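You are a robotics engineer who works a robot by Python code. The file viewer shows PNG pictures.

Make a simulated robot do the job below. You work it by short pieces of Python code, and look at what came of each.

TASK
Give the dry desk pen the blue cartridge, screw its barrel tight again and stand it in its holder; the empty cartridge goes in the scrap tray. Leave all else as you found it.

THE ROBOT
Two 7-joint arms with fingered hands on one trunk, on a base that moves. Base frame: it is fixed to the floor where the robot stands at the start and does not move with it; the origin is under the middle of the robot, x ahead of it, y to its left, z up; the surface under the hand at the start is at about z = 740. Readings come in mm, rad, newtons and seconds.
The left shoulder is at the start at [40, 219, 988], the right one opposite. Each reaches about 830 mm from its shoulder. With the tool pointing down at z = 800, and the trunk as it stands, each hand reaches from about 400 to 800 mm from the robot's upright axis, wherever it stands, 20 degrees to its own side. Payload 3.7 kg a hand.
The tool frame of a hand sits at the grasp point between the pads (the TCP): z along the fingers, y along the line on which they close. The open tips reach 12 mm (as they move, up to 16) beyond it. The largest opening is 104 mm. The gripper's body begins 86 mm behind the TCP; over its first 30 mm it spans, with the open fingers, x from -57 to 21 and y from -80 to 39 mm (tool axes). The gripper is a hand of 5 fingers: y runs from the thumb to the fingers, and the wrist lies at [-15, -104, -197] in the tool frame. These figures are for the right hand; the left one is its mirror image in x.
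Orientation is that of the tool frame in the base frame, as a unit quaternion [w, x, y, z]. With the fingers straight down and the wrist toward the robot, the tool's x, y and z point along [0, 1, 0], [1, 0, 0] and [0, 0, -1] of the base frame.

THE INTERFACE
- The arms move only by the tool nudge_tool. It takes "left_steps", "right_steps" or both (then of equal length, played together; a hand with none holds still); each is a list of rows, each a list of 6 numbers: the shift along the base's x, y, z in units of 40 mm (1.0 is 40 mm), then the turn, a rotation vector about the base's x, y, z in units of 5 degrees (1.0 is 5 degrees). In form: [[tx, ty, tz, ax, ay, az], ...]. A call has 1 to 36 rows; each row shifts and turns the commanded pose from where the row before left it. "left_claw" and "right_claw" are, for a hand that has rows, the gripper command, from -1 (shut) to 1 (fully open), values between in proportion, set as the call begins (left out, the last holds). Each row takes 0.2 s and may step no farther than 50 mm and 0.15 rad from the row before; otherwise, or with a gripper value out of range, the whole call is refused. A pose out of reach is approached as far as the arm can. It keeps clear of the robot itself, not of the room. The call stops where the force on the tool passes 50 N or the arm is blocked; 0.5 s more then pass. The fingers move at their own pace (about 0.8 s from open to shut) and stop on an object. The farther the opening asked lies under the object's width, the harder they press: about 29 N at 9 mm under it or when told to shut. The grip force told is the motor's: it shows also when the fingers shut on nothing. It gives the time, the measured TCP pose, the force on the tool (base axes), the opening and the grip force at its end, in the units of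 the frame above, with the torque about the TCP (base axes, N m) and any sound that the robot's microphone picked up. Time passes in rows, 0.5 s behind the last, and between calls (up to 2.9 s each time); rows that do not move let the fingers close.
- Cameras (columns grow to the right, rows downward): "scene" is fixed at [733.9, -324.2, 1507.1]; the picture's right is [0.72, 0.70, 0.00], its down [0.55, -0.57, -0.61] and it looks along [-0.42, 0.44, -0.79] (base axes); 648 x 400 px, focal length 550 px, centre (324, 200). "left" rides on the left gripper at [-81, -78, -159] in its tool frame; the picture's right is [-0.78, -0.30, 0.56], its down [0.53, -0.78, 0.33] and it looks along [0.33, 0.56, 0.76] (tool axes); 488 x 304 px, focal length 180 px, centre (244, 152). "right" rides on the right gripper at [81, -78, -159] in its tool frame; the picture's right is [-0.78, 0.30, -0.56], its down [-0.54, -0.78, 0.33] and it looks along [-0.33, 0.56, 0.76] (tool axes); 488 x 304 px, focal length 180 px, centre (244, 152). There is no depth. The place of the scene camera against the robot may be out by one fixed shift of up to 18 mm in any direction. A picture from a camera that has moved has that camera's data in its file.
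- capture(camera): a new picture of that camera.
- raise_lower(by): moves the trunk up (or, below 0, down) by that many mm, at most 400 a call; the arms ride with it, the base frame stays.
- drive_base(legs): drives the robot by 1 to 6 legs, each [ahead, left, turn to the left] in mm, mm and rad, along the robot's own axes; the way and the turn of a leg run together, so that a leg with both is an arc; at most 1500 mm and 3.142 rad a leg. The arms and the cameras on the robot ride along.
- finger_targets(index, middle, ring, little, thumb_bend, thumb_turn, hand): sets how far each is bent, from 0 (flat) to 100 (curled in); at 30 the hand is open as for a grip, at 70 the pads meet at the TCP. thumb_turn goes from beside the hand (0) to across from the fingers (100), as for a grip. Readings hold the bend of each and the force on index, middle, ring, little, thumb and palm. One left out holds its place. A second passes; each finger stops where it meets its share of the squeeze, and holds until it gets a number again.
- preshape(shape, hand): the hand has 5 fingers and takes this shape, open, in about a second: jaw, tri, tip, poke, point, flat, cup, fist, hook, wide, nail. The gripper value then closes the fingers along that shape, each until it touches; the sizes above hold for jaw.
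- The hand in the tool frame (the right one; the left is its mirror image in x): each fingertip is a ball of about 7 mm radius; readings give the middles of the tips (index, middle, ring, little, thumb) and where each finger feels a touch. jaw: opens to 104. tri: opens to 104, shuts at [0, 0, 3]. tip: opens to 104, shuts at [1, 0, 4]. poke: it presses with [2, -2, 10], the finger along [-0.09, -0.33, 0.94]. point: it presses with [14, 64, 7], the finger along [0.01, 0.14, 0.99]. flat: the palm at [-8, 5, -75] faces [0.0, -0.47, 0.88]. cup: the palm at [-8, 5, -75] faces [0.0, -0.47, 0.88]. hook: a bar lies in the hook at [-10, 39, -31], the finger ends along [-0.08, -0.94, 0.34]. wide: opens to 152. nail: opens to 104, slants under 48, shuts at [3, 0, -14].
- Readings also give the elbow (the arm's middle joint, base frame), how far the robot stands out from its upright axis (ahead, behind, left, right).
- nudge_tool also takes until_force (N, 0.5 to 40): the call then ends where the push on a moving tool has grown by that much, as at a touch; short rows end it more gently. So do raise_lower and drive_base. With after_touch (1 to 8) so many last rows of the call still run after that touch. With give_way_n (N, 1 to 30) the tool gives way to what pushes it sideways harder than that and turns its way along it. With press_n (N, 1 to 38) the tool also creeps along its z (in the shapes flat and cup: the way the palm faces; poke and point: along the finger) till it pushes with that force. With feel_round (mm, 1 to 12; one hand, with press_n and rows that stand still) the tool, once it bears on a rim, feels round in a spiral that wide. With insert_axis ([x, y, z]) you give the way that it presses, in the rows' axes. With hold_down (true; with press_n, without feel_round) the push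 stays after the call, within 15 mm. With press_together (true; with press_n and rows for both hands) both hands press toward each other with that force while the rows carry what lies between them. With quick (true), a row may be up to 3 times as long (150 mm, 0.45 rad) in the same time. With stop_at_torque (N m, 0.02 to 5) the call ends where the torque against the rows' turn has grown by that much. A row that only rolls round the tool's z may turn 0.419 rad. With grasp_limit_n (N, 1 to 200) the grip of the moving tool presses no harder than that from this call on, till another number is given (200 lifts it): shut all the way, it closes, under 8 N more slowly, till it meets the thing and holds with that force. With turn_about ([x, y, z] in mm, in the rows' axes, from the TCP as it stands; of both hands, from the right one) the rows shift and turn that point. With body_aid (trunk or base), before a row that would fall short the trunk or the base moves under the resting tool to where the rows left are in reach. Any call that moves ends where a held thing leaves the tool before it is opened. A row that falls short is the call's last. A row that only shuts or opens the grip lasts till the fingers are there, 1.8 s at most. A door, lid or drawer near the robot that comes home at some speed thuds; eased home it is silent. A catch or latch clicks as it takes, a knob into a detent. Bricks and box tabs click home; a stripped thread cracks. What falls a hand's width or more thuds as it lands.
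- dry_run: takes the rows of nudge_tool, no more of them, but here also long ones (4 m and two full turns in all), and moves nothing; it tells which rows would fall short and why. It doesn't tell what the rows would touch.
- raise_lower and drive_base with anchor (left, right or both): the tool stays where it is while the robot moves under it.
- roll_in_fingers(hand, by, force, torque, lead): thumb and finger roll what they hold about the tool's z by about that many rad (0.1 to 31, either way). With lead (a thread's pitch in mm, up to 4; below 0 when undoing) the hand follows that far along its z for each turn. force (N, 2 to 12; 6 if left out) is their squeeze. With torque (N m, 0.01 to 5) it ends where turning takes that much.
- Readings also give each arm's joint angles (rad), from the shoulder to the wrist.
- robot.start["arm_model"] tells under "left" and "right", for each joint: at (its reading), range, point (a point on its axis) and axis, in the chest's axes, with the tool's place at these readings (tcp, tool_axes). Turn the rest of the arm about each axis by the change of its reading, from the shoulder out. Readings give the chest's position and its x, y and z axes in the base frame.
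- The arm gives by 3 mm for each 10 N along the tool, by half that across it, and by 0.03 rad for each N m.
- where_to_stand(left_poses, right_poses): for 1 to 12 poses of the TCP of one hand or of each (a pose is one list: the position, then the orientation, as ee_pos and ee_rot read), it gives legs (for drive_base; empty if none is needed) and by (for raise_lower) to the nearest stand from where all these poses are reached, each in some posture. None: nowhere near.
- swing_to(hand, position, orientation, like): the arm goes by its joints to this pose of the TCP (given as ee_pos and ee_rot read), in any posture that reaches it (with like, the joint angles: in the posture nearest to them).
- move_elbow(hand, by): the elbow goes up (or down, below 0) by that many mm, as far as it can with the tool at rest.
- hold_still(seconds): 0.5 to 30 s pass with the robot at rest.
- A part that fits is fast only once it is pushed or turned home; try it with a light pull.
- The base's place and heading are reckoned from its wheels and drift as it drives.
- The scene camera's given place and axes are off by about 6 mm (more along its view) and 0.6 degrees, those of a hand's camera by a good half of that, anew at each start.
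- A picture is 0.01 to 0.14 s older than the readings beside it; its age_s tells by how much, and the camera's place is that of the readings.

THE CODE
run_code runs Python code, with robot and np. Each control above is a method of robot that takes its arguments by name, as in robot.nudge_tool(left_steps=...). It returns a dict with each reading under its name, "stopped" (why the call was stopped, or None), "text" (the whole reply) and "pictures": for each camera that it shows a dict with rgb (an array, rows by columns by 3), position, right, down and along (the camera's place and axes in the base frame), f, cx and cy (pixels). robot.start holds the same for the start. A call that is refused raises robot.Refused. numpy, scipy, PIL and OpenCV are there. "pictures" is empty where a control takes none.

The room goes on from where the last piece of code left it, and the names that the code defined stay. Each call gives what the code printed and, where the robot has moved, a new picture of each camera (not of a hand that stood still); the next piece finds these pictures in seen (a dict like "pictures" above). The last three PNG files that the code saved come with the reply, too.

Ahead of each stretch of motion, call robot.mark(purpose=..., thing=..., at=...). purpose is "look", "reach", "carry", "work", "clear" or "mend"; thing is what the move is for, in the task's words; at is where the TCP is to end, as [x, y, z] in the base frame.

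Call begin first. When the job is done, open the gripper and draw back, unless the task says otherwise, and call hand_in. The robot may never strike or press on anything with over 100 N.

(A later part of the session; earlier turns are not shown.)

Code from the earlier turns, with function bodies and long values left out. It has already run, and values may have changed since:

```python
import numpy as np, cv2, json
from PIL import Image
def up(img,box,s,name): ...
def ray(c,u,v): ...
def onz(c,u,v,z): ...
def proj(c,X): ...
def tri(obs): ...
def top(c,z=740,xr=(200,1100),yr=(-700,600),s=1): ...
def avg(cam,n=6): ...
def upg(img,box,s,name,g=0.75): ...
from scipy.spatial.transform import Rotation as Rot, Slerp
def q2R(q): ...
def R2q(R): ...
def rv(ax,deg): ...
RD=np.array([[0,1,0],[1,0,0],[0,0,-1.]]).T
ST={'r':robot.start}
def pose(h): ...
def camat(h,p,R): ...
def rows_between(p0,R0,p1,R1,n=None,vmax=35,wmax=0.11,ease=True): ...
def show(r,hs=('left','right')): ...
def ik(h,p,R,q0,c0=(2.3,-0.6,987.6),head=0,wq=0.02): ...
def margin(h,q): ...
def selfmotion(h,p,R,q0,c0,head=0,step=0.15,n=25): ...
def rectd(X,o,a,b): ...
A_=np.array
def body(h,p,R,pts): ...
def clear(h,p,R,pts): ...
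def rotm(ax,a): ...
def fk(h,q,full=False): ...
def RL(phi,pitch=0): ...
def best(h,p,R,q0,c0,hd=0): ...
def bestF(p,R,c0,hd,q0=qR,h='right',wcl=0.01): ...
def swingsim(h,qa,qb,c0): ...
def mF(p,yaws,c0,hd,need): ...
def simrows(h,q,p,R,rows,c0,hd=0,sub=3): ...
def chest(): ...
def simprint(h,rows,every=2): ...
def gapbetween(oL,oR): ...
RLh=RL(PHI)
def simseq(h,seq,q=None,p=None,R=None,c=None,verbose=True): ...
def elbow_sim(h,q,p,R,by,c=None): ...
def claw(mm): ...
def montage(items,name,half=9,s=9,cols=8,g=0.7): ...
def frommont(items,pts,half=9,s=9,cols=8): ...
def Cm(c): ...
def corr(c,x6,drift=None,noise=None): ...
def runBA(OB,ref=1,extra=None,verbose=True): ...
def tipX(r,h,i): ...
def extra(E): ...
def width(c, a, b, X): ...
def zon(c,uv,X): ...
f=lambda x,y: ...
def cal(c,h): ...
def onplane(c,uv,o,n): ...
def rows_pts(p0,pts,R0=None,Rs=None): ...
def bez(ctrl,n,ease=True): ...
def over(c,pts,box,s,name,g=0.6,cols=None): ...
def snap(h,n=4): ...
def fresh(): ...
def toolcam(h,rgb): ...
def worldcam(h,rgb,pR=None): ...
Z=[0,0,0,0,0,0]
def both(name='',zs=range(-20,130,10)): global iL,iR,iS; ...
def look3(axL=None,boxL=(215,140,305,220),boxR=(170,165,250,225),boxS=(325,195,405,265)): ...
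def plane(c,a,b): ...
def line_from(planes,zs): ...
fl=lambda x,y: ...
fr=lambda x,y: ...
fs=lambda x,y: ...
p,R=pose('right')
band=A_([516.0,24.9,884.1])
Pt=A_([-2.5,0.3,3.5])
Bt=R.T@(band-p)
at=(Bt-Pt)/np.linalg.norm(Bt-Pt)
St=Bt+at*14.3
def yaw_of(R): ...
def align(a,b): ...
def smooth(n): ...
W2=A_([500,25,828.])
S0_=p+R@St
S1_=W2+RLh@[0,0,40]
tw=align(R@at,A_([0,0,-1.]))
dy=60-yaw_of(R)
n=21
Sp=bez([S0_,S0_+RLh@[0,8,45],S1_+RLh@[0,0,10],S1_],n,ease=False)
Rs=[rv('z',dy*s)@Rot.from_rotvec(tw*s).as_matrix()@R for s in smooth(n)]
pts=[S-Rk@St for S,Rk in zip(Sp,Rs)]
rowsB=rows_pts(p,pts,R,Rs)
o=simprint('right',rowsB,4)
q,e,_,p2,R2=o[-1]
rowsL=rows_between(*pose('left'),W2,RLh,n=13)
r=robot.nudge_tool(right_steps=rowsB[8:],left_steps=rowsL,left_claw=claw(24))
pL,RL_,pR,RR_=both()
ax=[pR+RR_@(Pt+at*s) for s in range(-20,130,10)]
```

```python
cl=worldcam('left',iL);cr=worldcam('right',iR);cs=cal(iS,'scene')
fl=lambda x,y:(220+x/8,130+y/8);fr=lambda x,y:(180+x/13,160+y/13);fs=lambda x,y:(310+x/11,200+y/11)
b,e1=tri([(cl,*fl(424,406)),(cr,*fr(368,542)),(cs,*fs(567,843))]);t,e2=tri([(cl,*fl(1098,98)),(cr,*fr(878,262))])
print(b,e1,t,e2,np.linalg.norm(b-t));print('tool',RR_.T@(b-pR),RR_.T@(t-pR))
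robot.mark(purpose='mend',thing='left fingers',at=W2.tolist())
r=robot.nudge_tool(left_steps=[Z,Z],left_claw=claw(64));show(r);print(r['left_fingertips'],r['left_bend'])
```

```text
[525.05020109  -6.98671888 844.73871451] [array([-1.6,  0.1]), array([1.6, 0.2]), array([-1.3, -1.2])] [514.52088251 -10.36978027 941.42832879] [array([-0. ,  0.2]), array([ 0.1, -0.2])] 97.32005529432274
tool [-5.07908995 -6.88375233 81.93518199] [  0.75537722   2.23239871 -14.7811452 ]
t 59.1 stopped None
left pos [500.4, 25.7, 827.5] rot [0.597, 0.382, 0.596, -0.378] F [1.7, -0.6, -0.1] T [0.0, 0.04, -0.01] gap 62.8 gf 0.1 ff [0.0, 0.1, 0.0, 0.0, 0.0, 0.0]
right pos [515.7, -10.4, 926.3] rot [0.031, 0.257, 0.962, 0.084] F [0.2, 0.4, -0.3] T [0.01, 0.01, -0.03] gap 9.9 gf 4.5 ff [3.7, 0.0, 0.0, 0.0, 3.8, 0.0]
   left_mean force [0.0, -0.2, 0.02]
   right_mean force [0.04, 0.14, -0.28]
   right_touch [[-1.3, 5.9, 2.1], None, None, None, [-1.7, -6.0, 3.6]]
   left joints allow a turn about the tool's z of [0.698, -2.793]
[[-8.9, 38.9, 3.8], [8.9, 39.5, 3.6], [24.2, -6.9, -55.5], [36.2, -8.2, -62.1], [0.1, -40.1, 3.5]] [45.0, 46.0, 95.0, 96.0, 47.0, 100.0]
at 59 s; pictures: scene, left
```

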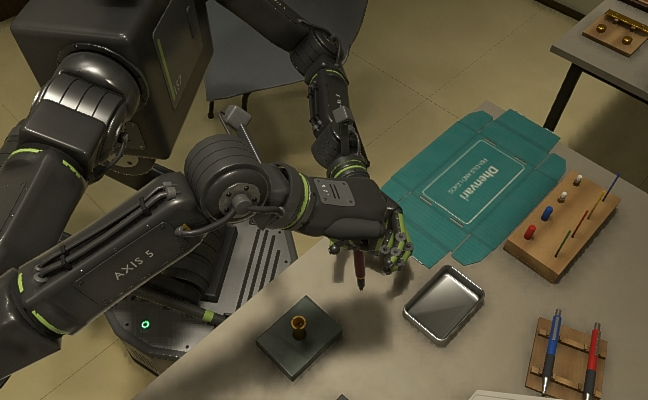

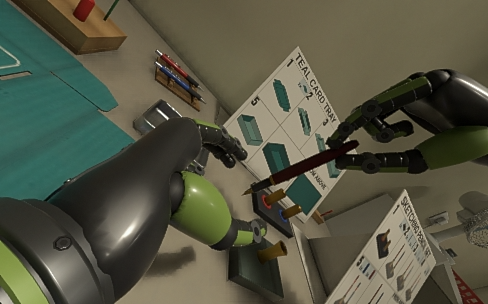

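```python
from scipy.ndimage import map_coordinates, gaussian_filter
def fit_axis(c,X0,X1,rad,rng=5,ns=24,wtol=0.12):
    img=np.sqrt(c['rgb'].astype(float))
    X0=A_(X0,float);X1=A_(X1,float);ts=np.linspace(0,1,ns);Xs=X0+(X1-X0)*ts[:,None]
    uv=proj(c,Xs);d=uv[-1]-uv[0];d/=np.linalg.norm(d);nrm=A_([-d[1],d[0]])
    ax=(X1-X0)/np.linalg.norm(X1-X0);side=np.cross(ax,Xs-c['position']);side/=np.linalg.norm(side,axis=1)[:,None]
    rad=np.broadcast_to(rad,ns) if np.ndim(rad)==0 else np.interp(ts,np.linspace(0,1,len(rad)),rad)
    hw=np.abs((proj(c,Xs+side*rad[:,None])-proj(c,Xs-side*rad[:,None]))@nrm)/2
    ss=np.arange(-22,22.01,0.1)
    Pq=uv[:,None,:]+ss[None,:,None]*nrm
    prof=np.stack([map_coordinates(img[...,k_],[Pq[...,1]-.5,Pq[...,0]-.5],order=3,mode='nearest') for k_ in range(3)],-1)
    g=np.linalg.norm(prof[:,10:]-prof[:,:-10],axis=2);sg=ss[5:-5];g=np.sqrt(g)
    best=None;offs=np.arange(-rng,rng+.01,0.1)
    A0,A1=np.meshgrid(offs,offs,indexing='ij');tt=((uv-uv[0])@d)/((uv[-1]-uv[0])@d)
    for k_ in (1-wtol,1-wtol/2,1,1+wtol/2,1+wtol):
        sc=np.zeros_like(A0)
        for i in range(ns):
            o=A0*(1-tt[i])+A1*tt[i];sc+=np.interp(o-hw[i]*k_,sg,g[i])+np.interp(o+hw[i]*k_,sg,g[i])
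        j=np.unravel_index(np.argmax(sc),sc.shape)
        if best is None or sc[j]>best[0]: best=(sc[j],A0[j],A1[j],k_)
    a=uv[0]+nrm*best[1];b=uv[-1]+nrm*best[2]
    return dict(a=a,b=b,off=(round(best[1],1),round(best[2],1)),k=best[3],plane=plane(c,a,b),c=c,hw=(hw[0]*best[3],hw[-1]*best[3]),n=nrm)
def showfits(fits,name='a.png',size=420):
    T=[]
    for f_ in fits:
        m=(f_['a']+f_['b'])/2;half=int(max(np.abs(f_['a']-f_['b']).max()/2+18,22));x0=int(m[0])-half;y0=int(m[1])-half;s=size/(2*half)
        im=cv2.copyMakeBorder(f_['c']['rgb'],200,200,200,200,cv2.BORDER_CONSTANT)[y0+200:y0+200+2*half,x0+200:x0+200+2*half]
        im=cv2.resize((255*(im/255.)**.6).astype(np.uint8),(size,size),interpolation=cv2.INTER_CUBIC)
        for sgn in (-1,1):
            for t in np.linspace(0,1,9):
                q=((f_['a']+sgn*f_['hw'][0]*f_['n'])*(1-t)+(f_['b']+sgn*f_['hw'][1]*f_['n'])*t-[x0,y0])*s
                cv2.circle(im,(int(q[0]),int(q[1])),1,(0,255,255),-1)
        T.append(im)
    Image.fromarray(np.hstack(T)).save(name)
def cams():
    global cl,cr,cs
    both();cl=worldcam('left',iL);cr=worldcam('right',iR);cs=cal(iS,'scene')
cams()
u=(b-t)/np.linalg.norm(b-t)
F=[fit_axis(cl,t+u*35,t+u*92,6.0),fit_axis(cr,t+u*45,t+u*90,6.0),fit_axis(cs,t+u*35,t+u*92,6.0)]
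print([(f_['off'],f_['k']) for f_ in F]);showfits(F)
ln=line_from([f_['plane'] for f_ in F],[845,900,923]);print(ln)
print(line_from([f_['plane'] for f_ in F[:2]],[845,900,923]))
```

```text
[((np.float64(-0.3), np.float64(-0.4)), 1.06), ((np.float64(-0.1), np.float64(0.5)), 1), ((np.float64(-0.0), np.float64(-0.2)), 1)]
[(array([524.24246961,  -6.4159435 , 845.        ]), array([0.4, 0. , 0.4])), (array([519.01250768,  -9.11535526, 900.        ]), array([0.2, 0. , 0.2])), (array([516.82543269, -10.24420018, 923.        ]), array([0.1, 0. , 0.1]))]
[(array([523.85398795,  -6.56720323, 845.        ]), array([0., 0.])), (array([518.83502288,  -9.18446098, 900.        ]), array([-0.,  0.])), (array([516.73618294, -10.27895058, 923.        ]), array([0., 0.]))]
at 59 s; pictures: a.png
```

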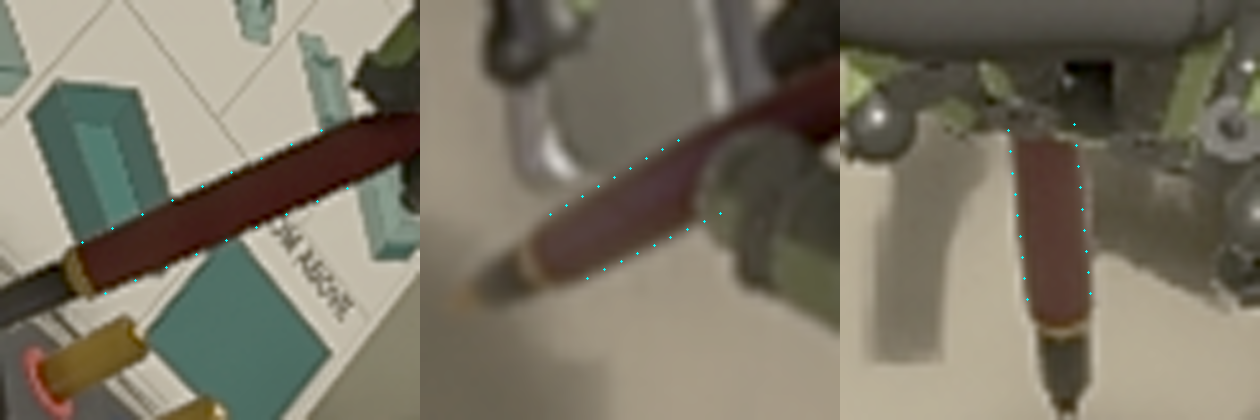

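```python
p,R=pose('right');pL,RL_=pose('left')
u=ln[0][0]-ln[2][0];u/=np.linalg.norm(u);Bw=ln[0][0]
at=R.T@u;St=R.T@(Bw+u*14.3-p)
S0_=p+R@St;S1_=pL+RL_@[0.5,-0.3,3.0];tw=align(u,RL_[:,0]);n=6
Sp=bez([S0_,S1_+RL_@[0,0,20],S1_],n);Rs=[Rot.from_rotvec(tw*min(1,s*1.4)).as_matrix()@R for s in smooth(n)]
pts=[S-Rk@St for S,Rk in zip(Sp,Rs)]
robot.mark(purpose='mend',thing='desk pen',at=pts[-1].tolist())
r=robot.nudge_tool(right_steps=rows_pts(p,pts,R,Rs),left_steps=[Z]*n,left_claw=claw(22));show(r);print(pts[-1],r['left_fingertips'])
def pen_in_L(x0=-72,x1=-17,rad=6.0,use='lrs',yz=(0,3),xs=(0,-14,-90),rng=5,rR=None):
    cams();pL,RL_=pose('left')
    A=pL+RL_@[x0,*yz];B=pL+RL_@[x1,*yz];F=[]
    if 'l' in use: F.append(fit_axis(cl,A,B,rad,rng))
    if 'r' in use: F.append(fit_axis(cr,A*0.75+B*0.25 if rR is None else pL+RL_@[rR,*yz],B,rad,rng))
    if 's' in use: F.append(fit_axis(cs,A*0.8+B*0.2,B,rad,rng))
    showfits(F);print([(tuple(float(v) for v in f_['off']),f_['k']) for f_ in F])
    pl=[(RL_.T@(f_['plane'][0]-pL),RL_.T@f_['plane'][1]) for f_ in F];out=[]
    for x in xs:
        A_m=A_([n_[1:] for _,n_ in pl]);b_=A_([n_@p_-n_[0]*x for p_,n_ in pl]);yz_=np.linalg.lstsq(A_m,b_,rcond=None)[0]
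        print('x',x,'yz',yz_.round(2),'res',(A_m@yz_-b_).round(2));out.append(np.r_[x,yz_])
    return out
o=pen_in_L()
ftL=A_(r['left_fingertips'])
over(toolcam('left',iL),[A_([x,0,3.0]) for x in range(-100,40,10)]+[ftL[0],ftL[1],ftL[4]],(215,140,305,220),12,'b.png')
pL,RL_=pose('left');over(cr,[pL+RL_@a for a in [A_([x,0,3.0]) for x in range(-100,40,10)]+[ftL[0],ftL[1],ftL[4]]],(170,165,250,225),13,'c.png')
```

```text
t 60.8 stopped None
left pos [500.5, 25.7, 827.4] rot [0.597, 0.382, 0.596, -0.378] F [-0.4, -0.7, 0.2] T [0.0, -0.01, -0.03] gap 22.1 gf 0.1 ff [0.1, 0.1, 0.0, 0.0, 0.1, 0.1]
right pos [500.2, 22.5, 920.7] rot [-0.008, 0.263, 0.964, 0.048] F [0.5, 0.6, 0.4] T [0.01, -0.02, 0.0] gap 9.9 gf 4.4 ff [3.8, 0.0, 0.0, 0.0, 3.9, 0.0]
   right_touch [[-1.3, 5.2, 3.2], None, None, None, [-1.2, -6.1, 3.4]]
   left joints allow a turn about the tool's z of [0.698, -2.793]
   right joints allow a turn about the tool's z of [2.618, -3.142]
[500.18338596  22.47876329 923.12838884] [[-8.9, 18.2, 3.8], [9.1, 17.8, 3.8], [25.6, -6.7, -55.5], [36.5, -7.7, -62.2], [0.3, -18.7, 2.5]]
[((-0.4, -0.6), 1.06), ((0.8, 0.7), 1.12), ((-1.6, -0.4), 1.12)]
x 0 yz [-0.64  2.12] res [ 0.48 -0.15  0.43]
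x -14 yz [-0.31  2.21] res [ 0.68 -0.21  0.61]
x -90 yz [1.49 2.66] res [ 1.77 -0.53  1.57]
at 61 s; pictures: scene, right, left, a.png, b.png, c.png
```

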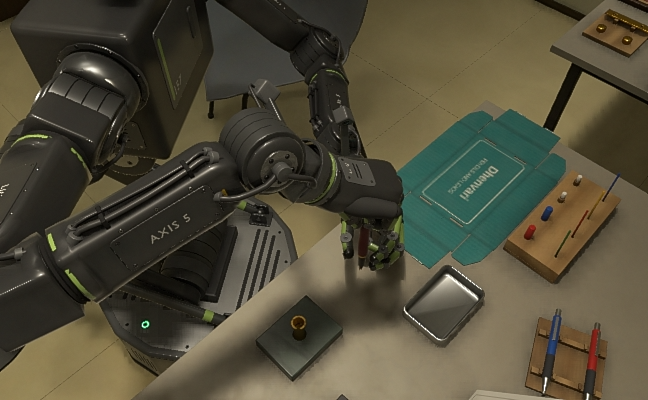

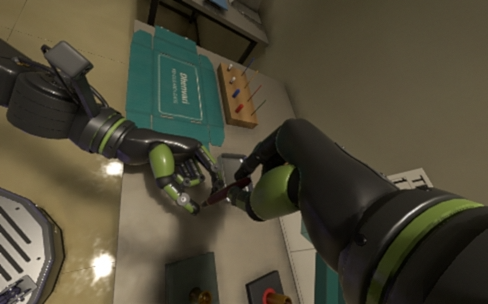

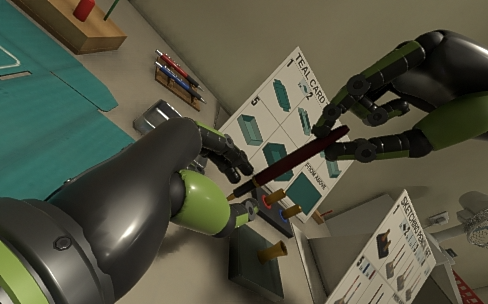

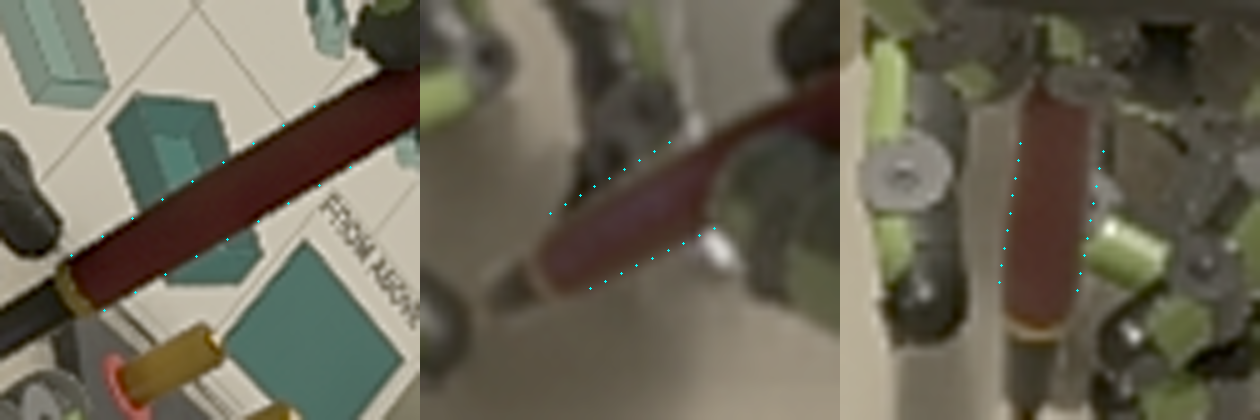

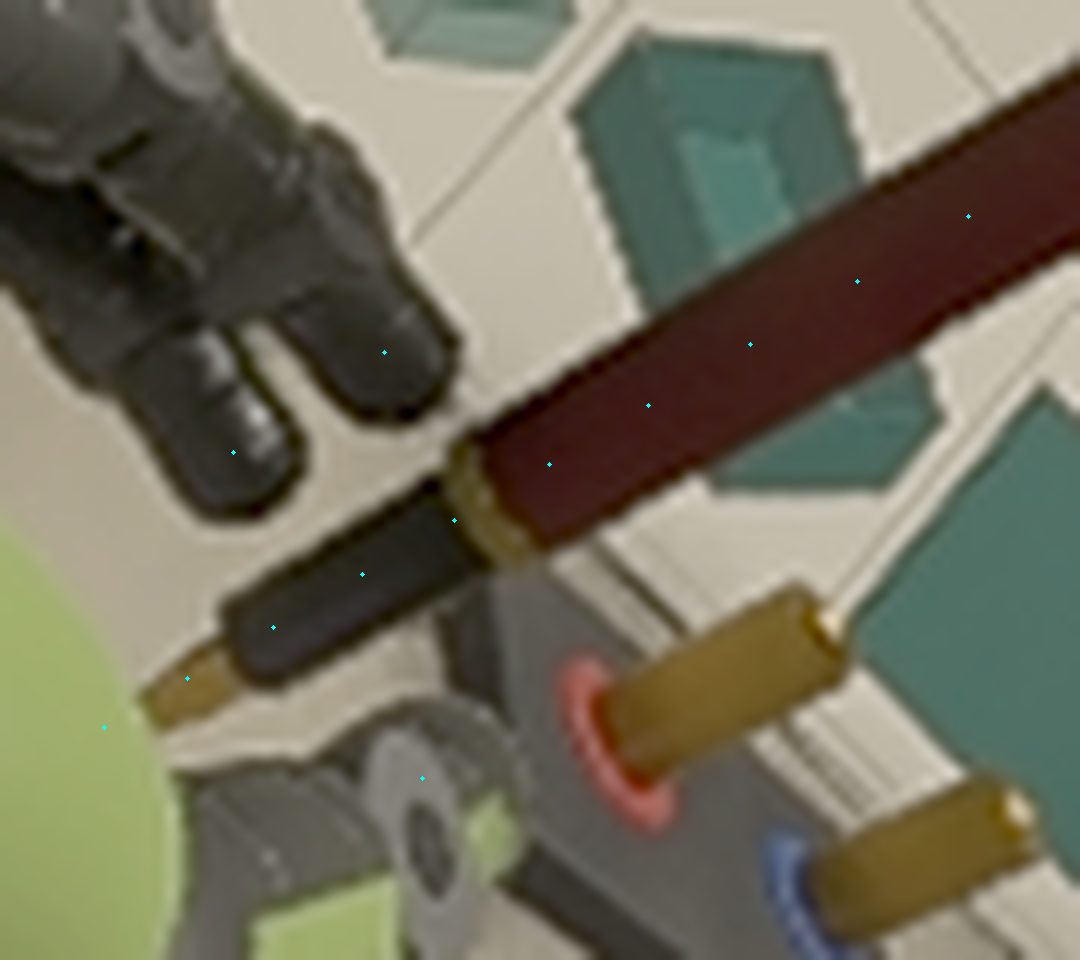

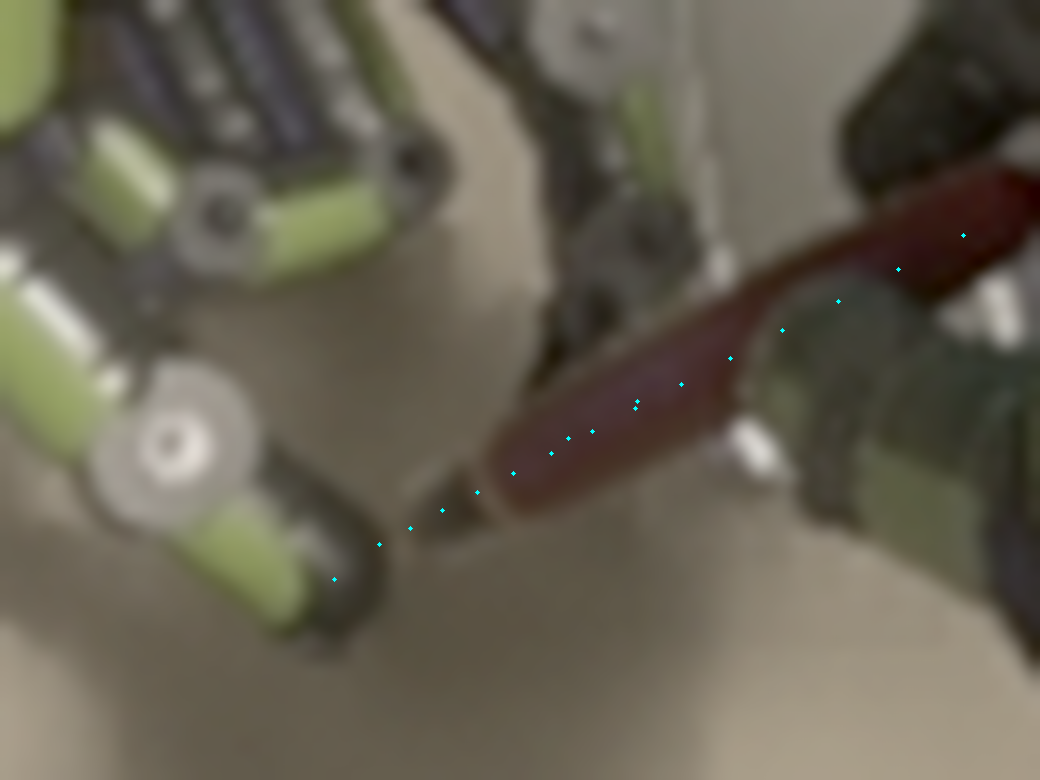

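```python
def tips(r,h='left'):
    f=A_(r[h+'_fingertips']);print(h,'tips',f[[0,1,4]].tolist() if h=='left' else f[[0,4]].tolist(),'touch',r.get(h+'_touch'),'ff',r[h+'_finger forces'],'gap',r[h+'_finger_gap'])
robot.mark(purpose='reach',thing="desk pen's section",at=W2.tolist())
r=robot.nudge_tool(left_steps=[Z,Z],left_claw=-1,grasp_limit_n=12);show(r);tips(r);tips(r,'right')
o=pen_in_L()
def zoomL(name='b.png'):
    ftL=A_(ST['r']['left_fingertips'])
    over(toolcam('left',iL),[A_([x,0,3.0]) for x in range(-100,40,10)]+[ftL[0],ftL[1],ftL[4]],(215,140,305,220),12,name,0.45)
def zoomS(name='c.png'):
    ftL=A_(ST['r']['left_fingertips']);pL,RL_=pose('left')
    over(cs,[pL+RL_@a for a in [A_([x,0,3.0]) for x in range(-100,40,10)]+[ftL[0],ftL[1],ftL[4]]],(330,215,400,285),14,name,0.5)
zoomL();zoomS()
```

```text
t 62.9 stopped None
left pos [500.9, 25.9, 828.3] rot [0.597, 0.381, 0.597, -0.378] F [-0.3, 0.8, -0.5] T [-0.04, 0.06, 0.02] gap 3.4 gf 11.7 ff [7.3, 2.5, 0.1, 0.0, 8.2, 0.0]
right pos [501.0, 22.4, 922.3] rot [-0.008, 0.263, 0.964, 0.048] F [-1.2, -0.5, 1.9] T [-0.07, 0.01, -0.05] gap 8.6 gf 4.7 ff [3.6, 0.0, 0.0, 0.1, 4.9, 0.0]
   left_mean force [0.32, 0.23, 0.1]
   left_touch [[-10.2, 3.2, 5.5], [9.4, 1.8, 5.3], None, None, [-0.3, -8.4, 5.2]]
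   right_mean force [-0.25, -0.55, 0.33]
   right_touch [[-1.1, 6.0, 3.8], None, None, None, [-1.0, -6.0, 3.6]]
   left joints allow a turn about the tool's z of [0.698, -2.793]
left tips [[-8.8, 6.5, 3.9], [9.0, 7.0, 3.0], [0.0, -13.6, 3.4]] touch [[-10.2, 3.2, 5.5], [9.4, 1.8, 5.3], None, None, [-0.3, -8.4, 5.2]] ff [7.3, 2.5, 0.1, 0.0, 8.2, 0.0] gap 3.4
right tips [[1.7, 10.4, 3.2], [0.1, -11.4, 2.7]] touch [[-1.1, 6.0, 3.8], None, None, None, [-1.0, -6.0, 3.6]] ff [3.6, 0.0, 0.0, 0.1, 4.9, 0.0] gap 8.6
[((-1.3, -4.1), 1.06), ((-1.3, -1.1), 1), ((0.7, 1.3), 1.06)]
x 0 yz [-3.18  4.58] res [ 1.42 -0.39  1.26]
x -14 yz [-2.66  4.58] res [ 1.15 -0.32  1.02]
x -90 yz [0.18 4.57] res [-0.3   0.08 -0.27]
at 63 s; pictures: scene, left, a.png, b.png, c.png
```

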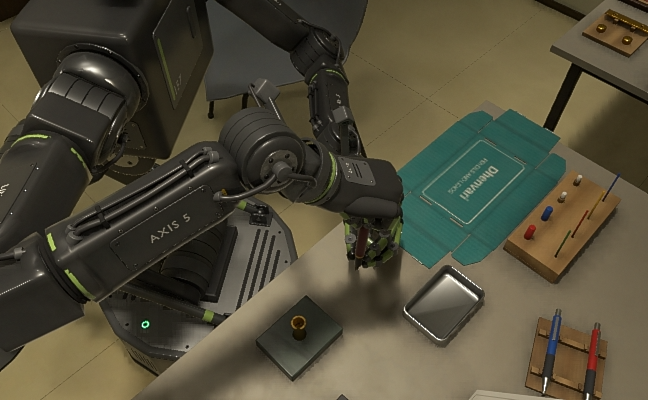

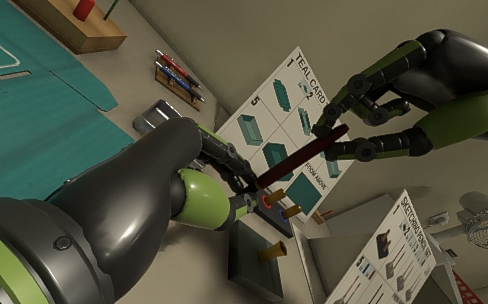

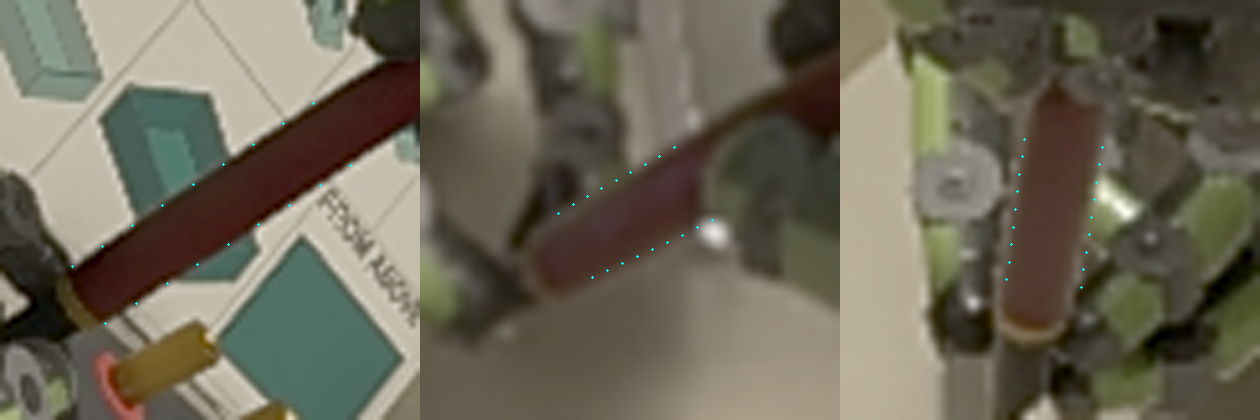

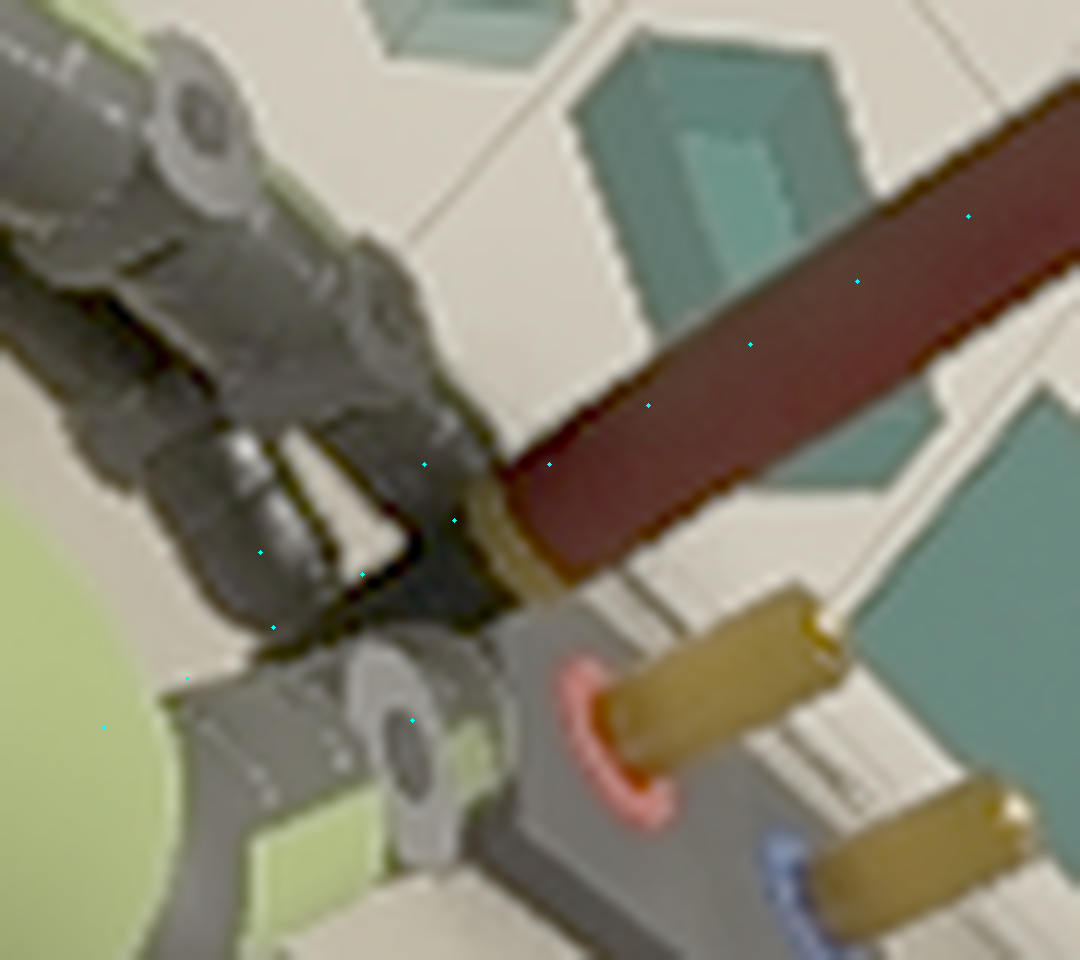

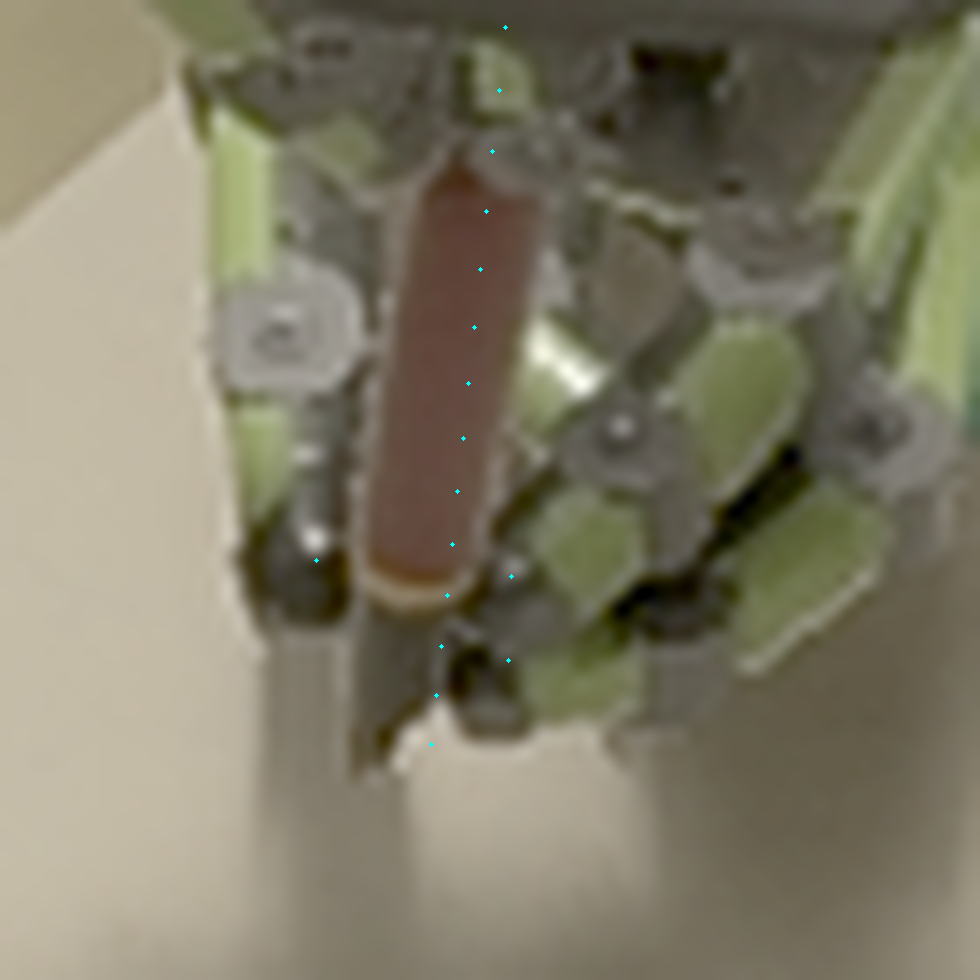

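```python
iL_prev=iL.copy()
r=robot.hold_still(seconds=3);show(r);tips(r);tips(r,'right')
o=pen_in_L();zoomL();zoomS()
```

```text
t 65.9 stopped None
left pos [500.9, 25.7, 828.7] rot [0.597, 0.382, 0.596, -0.378] F [-0.5, -0.4, -0.1] T [0.03, 0.01, 0.01] gap 0.1 gf 8.3 ff [0.1, 0.0, 0.1, 0.0, 0.0, 0.1]
right pos [501.1, 22.4, 921.9] rot [-0.008, 0.263, 0.964, 0.048] F [-1.1, -1.3, 0.8] T [-0.02, 0.0, -0.03] gap 8.5 gf 5.3 ff [3.8, 0.0, 0.0, 0.0, 4.8, 0.0]
   left_mean force [0.22, 0.53, -0.34]
   right_mean force [-0.34, -0.39, 0.5]
   right_touch [[-0.4, 5.9, 3.2], None, None, None, [-1.9, -6.1, 3.9]]
left tips [[-9.0, 3.4, 4.8], [9.6, 2.3, 4.1], [-0.5, -3.9, 2.8]] touch None ff [0.1, 0.0, 0.1, 0.0, 0.0, 0.1] gap 0.1
right tips [[1.1, 10.3, 3.5], [-0.7, -11.2, 3.7]] touch [[-0.4, 5.9, 3.2], None, None, None, [-1.9, -6.1, 3.9]] ff [3.8, 0.0, 0.0, 0.0, 4.8, 0.0] gap 8.5
[((-2.3, -5.0), 1.06), ((-4.6, -5.0), 1.06), ((0.5, 3.2), 1.06)]
x 0 yz [-4.4   9.75] res [-1.    0.36 -0.88]
x -14 yz [-3.45  9.46] res [-0.76  0.27 -0.67]
x -90 yz [1.71 7.9 ] res [ 0.54 -0.19  0.48]
at 66 s; pictures: scene, left, a.png, b.png, c.png
```

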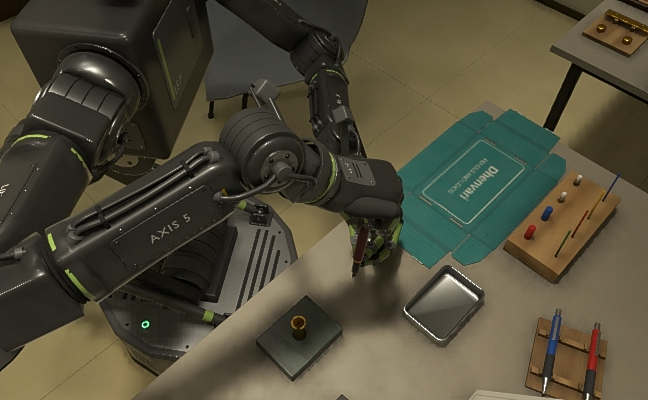

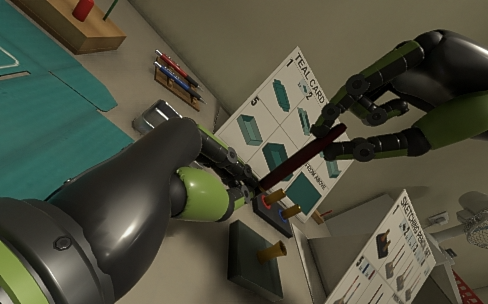

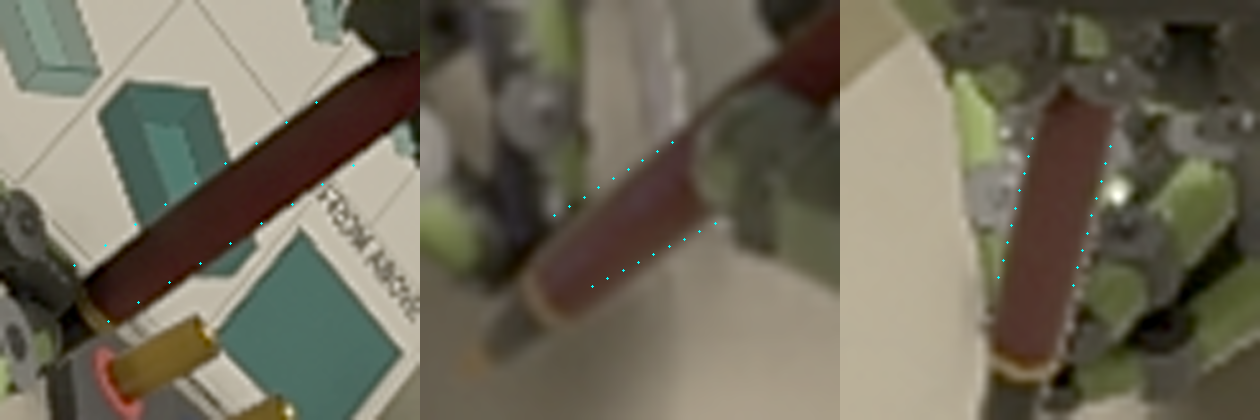

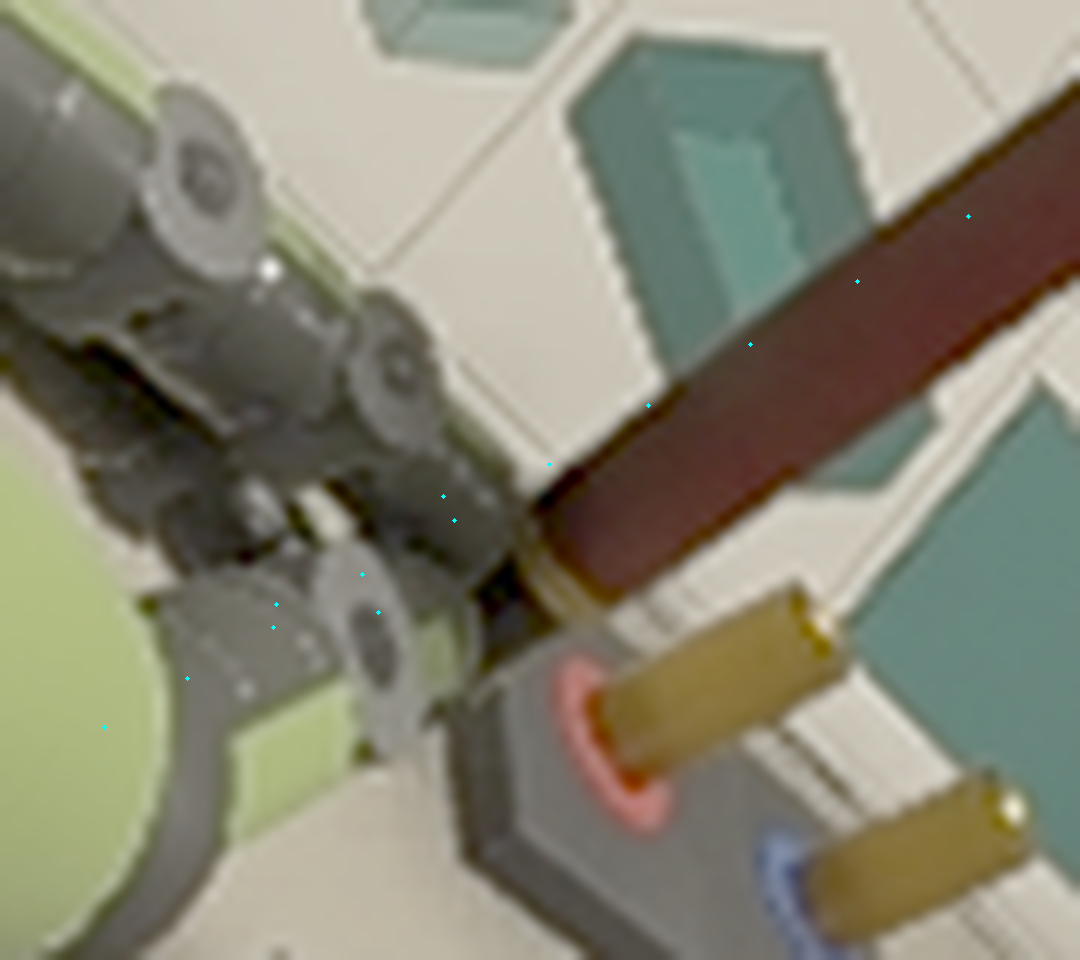

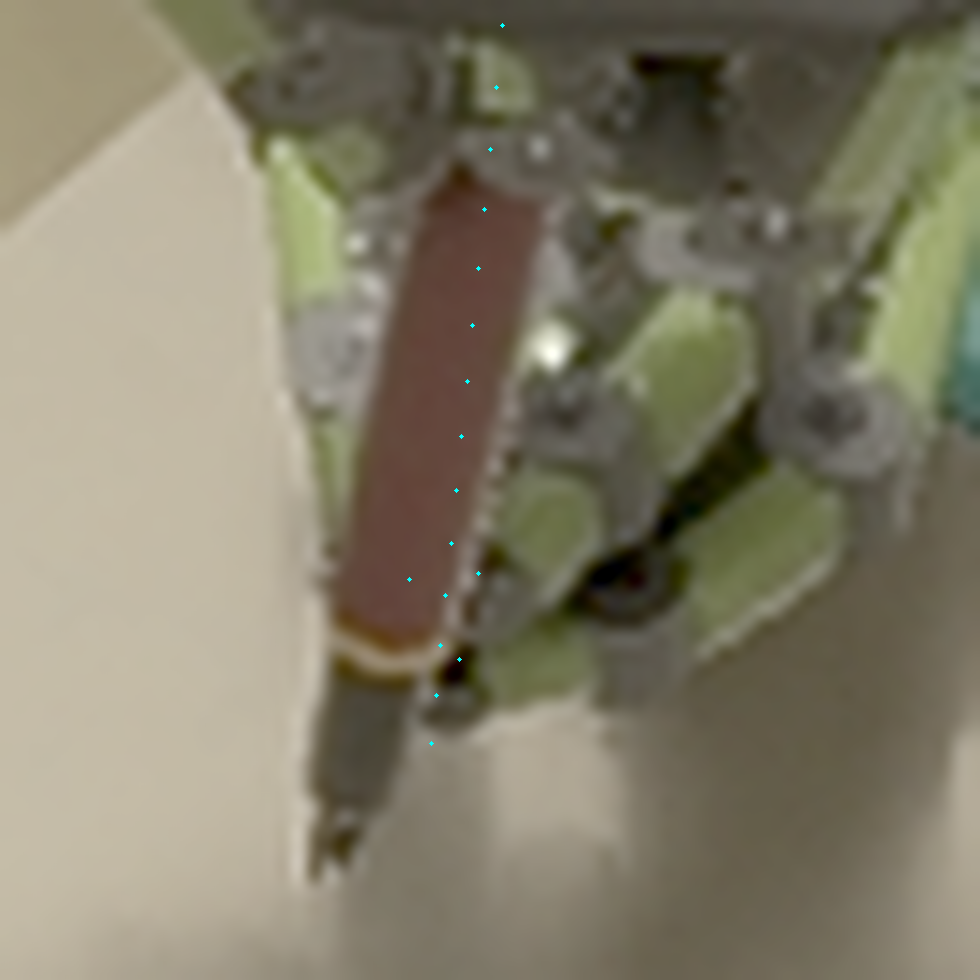

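```python
robot.mark(purpose='mend',thing="desk pen's section",at=W2.tolist())
r=robot.nudge_tool(left_steps=[Z],left_claw=claw(24));show(r);tips(r);tips(r,'right')
o=pen_in_L(yz=(-3,10),rng=6);zoomL();zoomS()
```

```text
t 67.3 stopped None
left pos [499.7, 25.0, 828.1] rot [0.597, 0.382, 0.596, -0.378] F [-0.4, -0.1, 0.8] T [-0.01, -0.01, -0.02] gap 24.4 gf 0.0 ff [0.0, 0.0, 0.0, 0.1, 0.0, 0.0]
right pos [500.2, 22.5, 920.1] rot [-0.007, 0.262, 0.964, 0.048] F [0.5, -0.5, -1.0] T [0.03, 0.02, 0.02] gap 6.9 gf 4.4 ff [3.1, 0.0, 0.0, 0.0, 3.2, 0.0]
   left_mean force [-0.17, 0.12, -0.15]
   right_mean force [-0.11, 0.12, -0.37]
   right_touch [[-0.5, 6.1, 4.4], None, None, None, [-1.5, -5.1, 4.2]]
   left joints allow a turn about the tool's z of [0.698, -2.793]
left tips [[-8.7, 18.8, 3.8], [9.1, 18.4, 4.1], [-0.7, -20.7, 3.2]] touch None ff [0.0, 0.0, 0.0, 0.1, 0.0, 0.0] gap 24.4
right tips [[1.1, 10.3, 3.5], [-0.7, -11.2, 3.7]] touch [[-0.5, 6.1, 4.4], None, None, None, [-1.5, -5.1, 4.2]] ff [3.1, 0.0, 0.0, 0.0, 3.2, 0.0] gap 6.9
[((6.0, 6.0), 1.06), ((5.7, 4.2), 0.88), ((-5.2, -4.6), 1.06)]
x 0 yz [1.94 5.07] res [ 0.33 -0.09  0.3 ]
x -14 yz [1.85 4.75] res [ 0.54 -0.14  0.49]
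x -90 yz [1.35 3.01] res [ 1.65 -0.44  1.5 ]
at 68 s; pictures: scene, left, a.png, b.png, c.png
```

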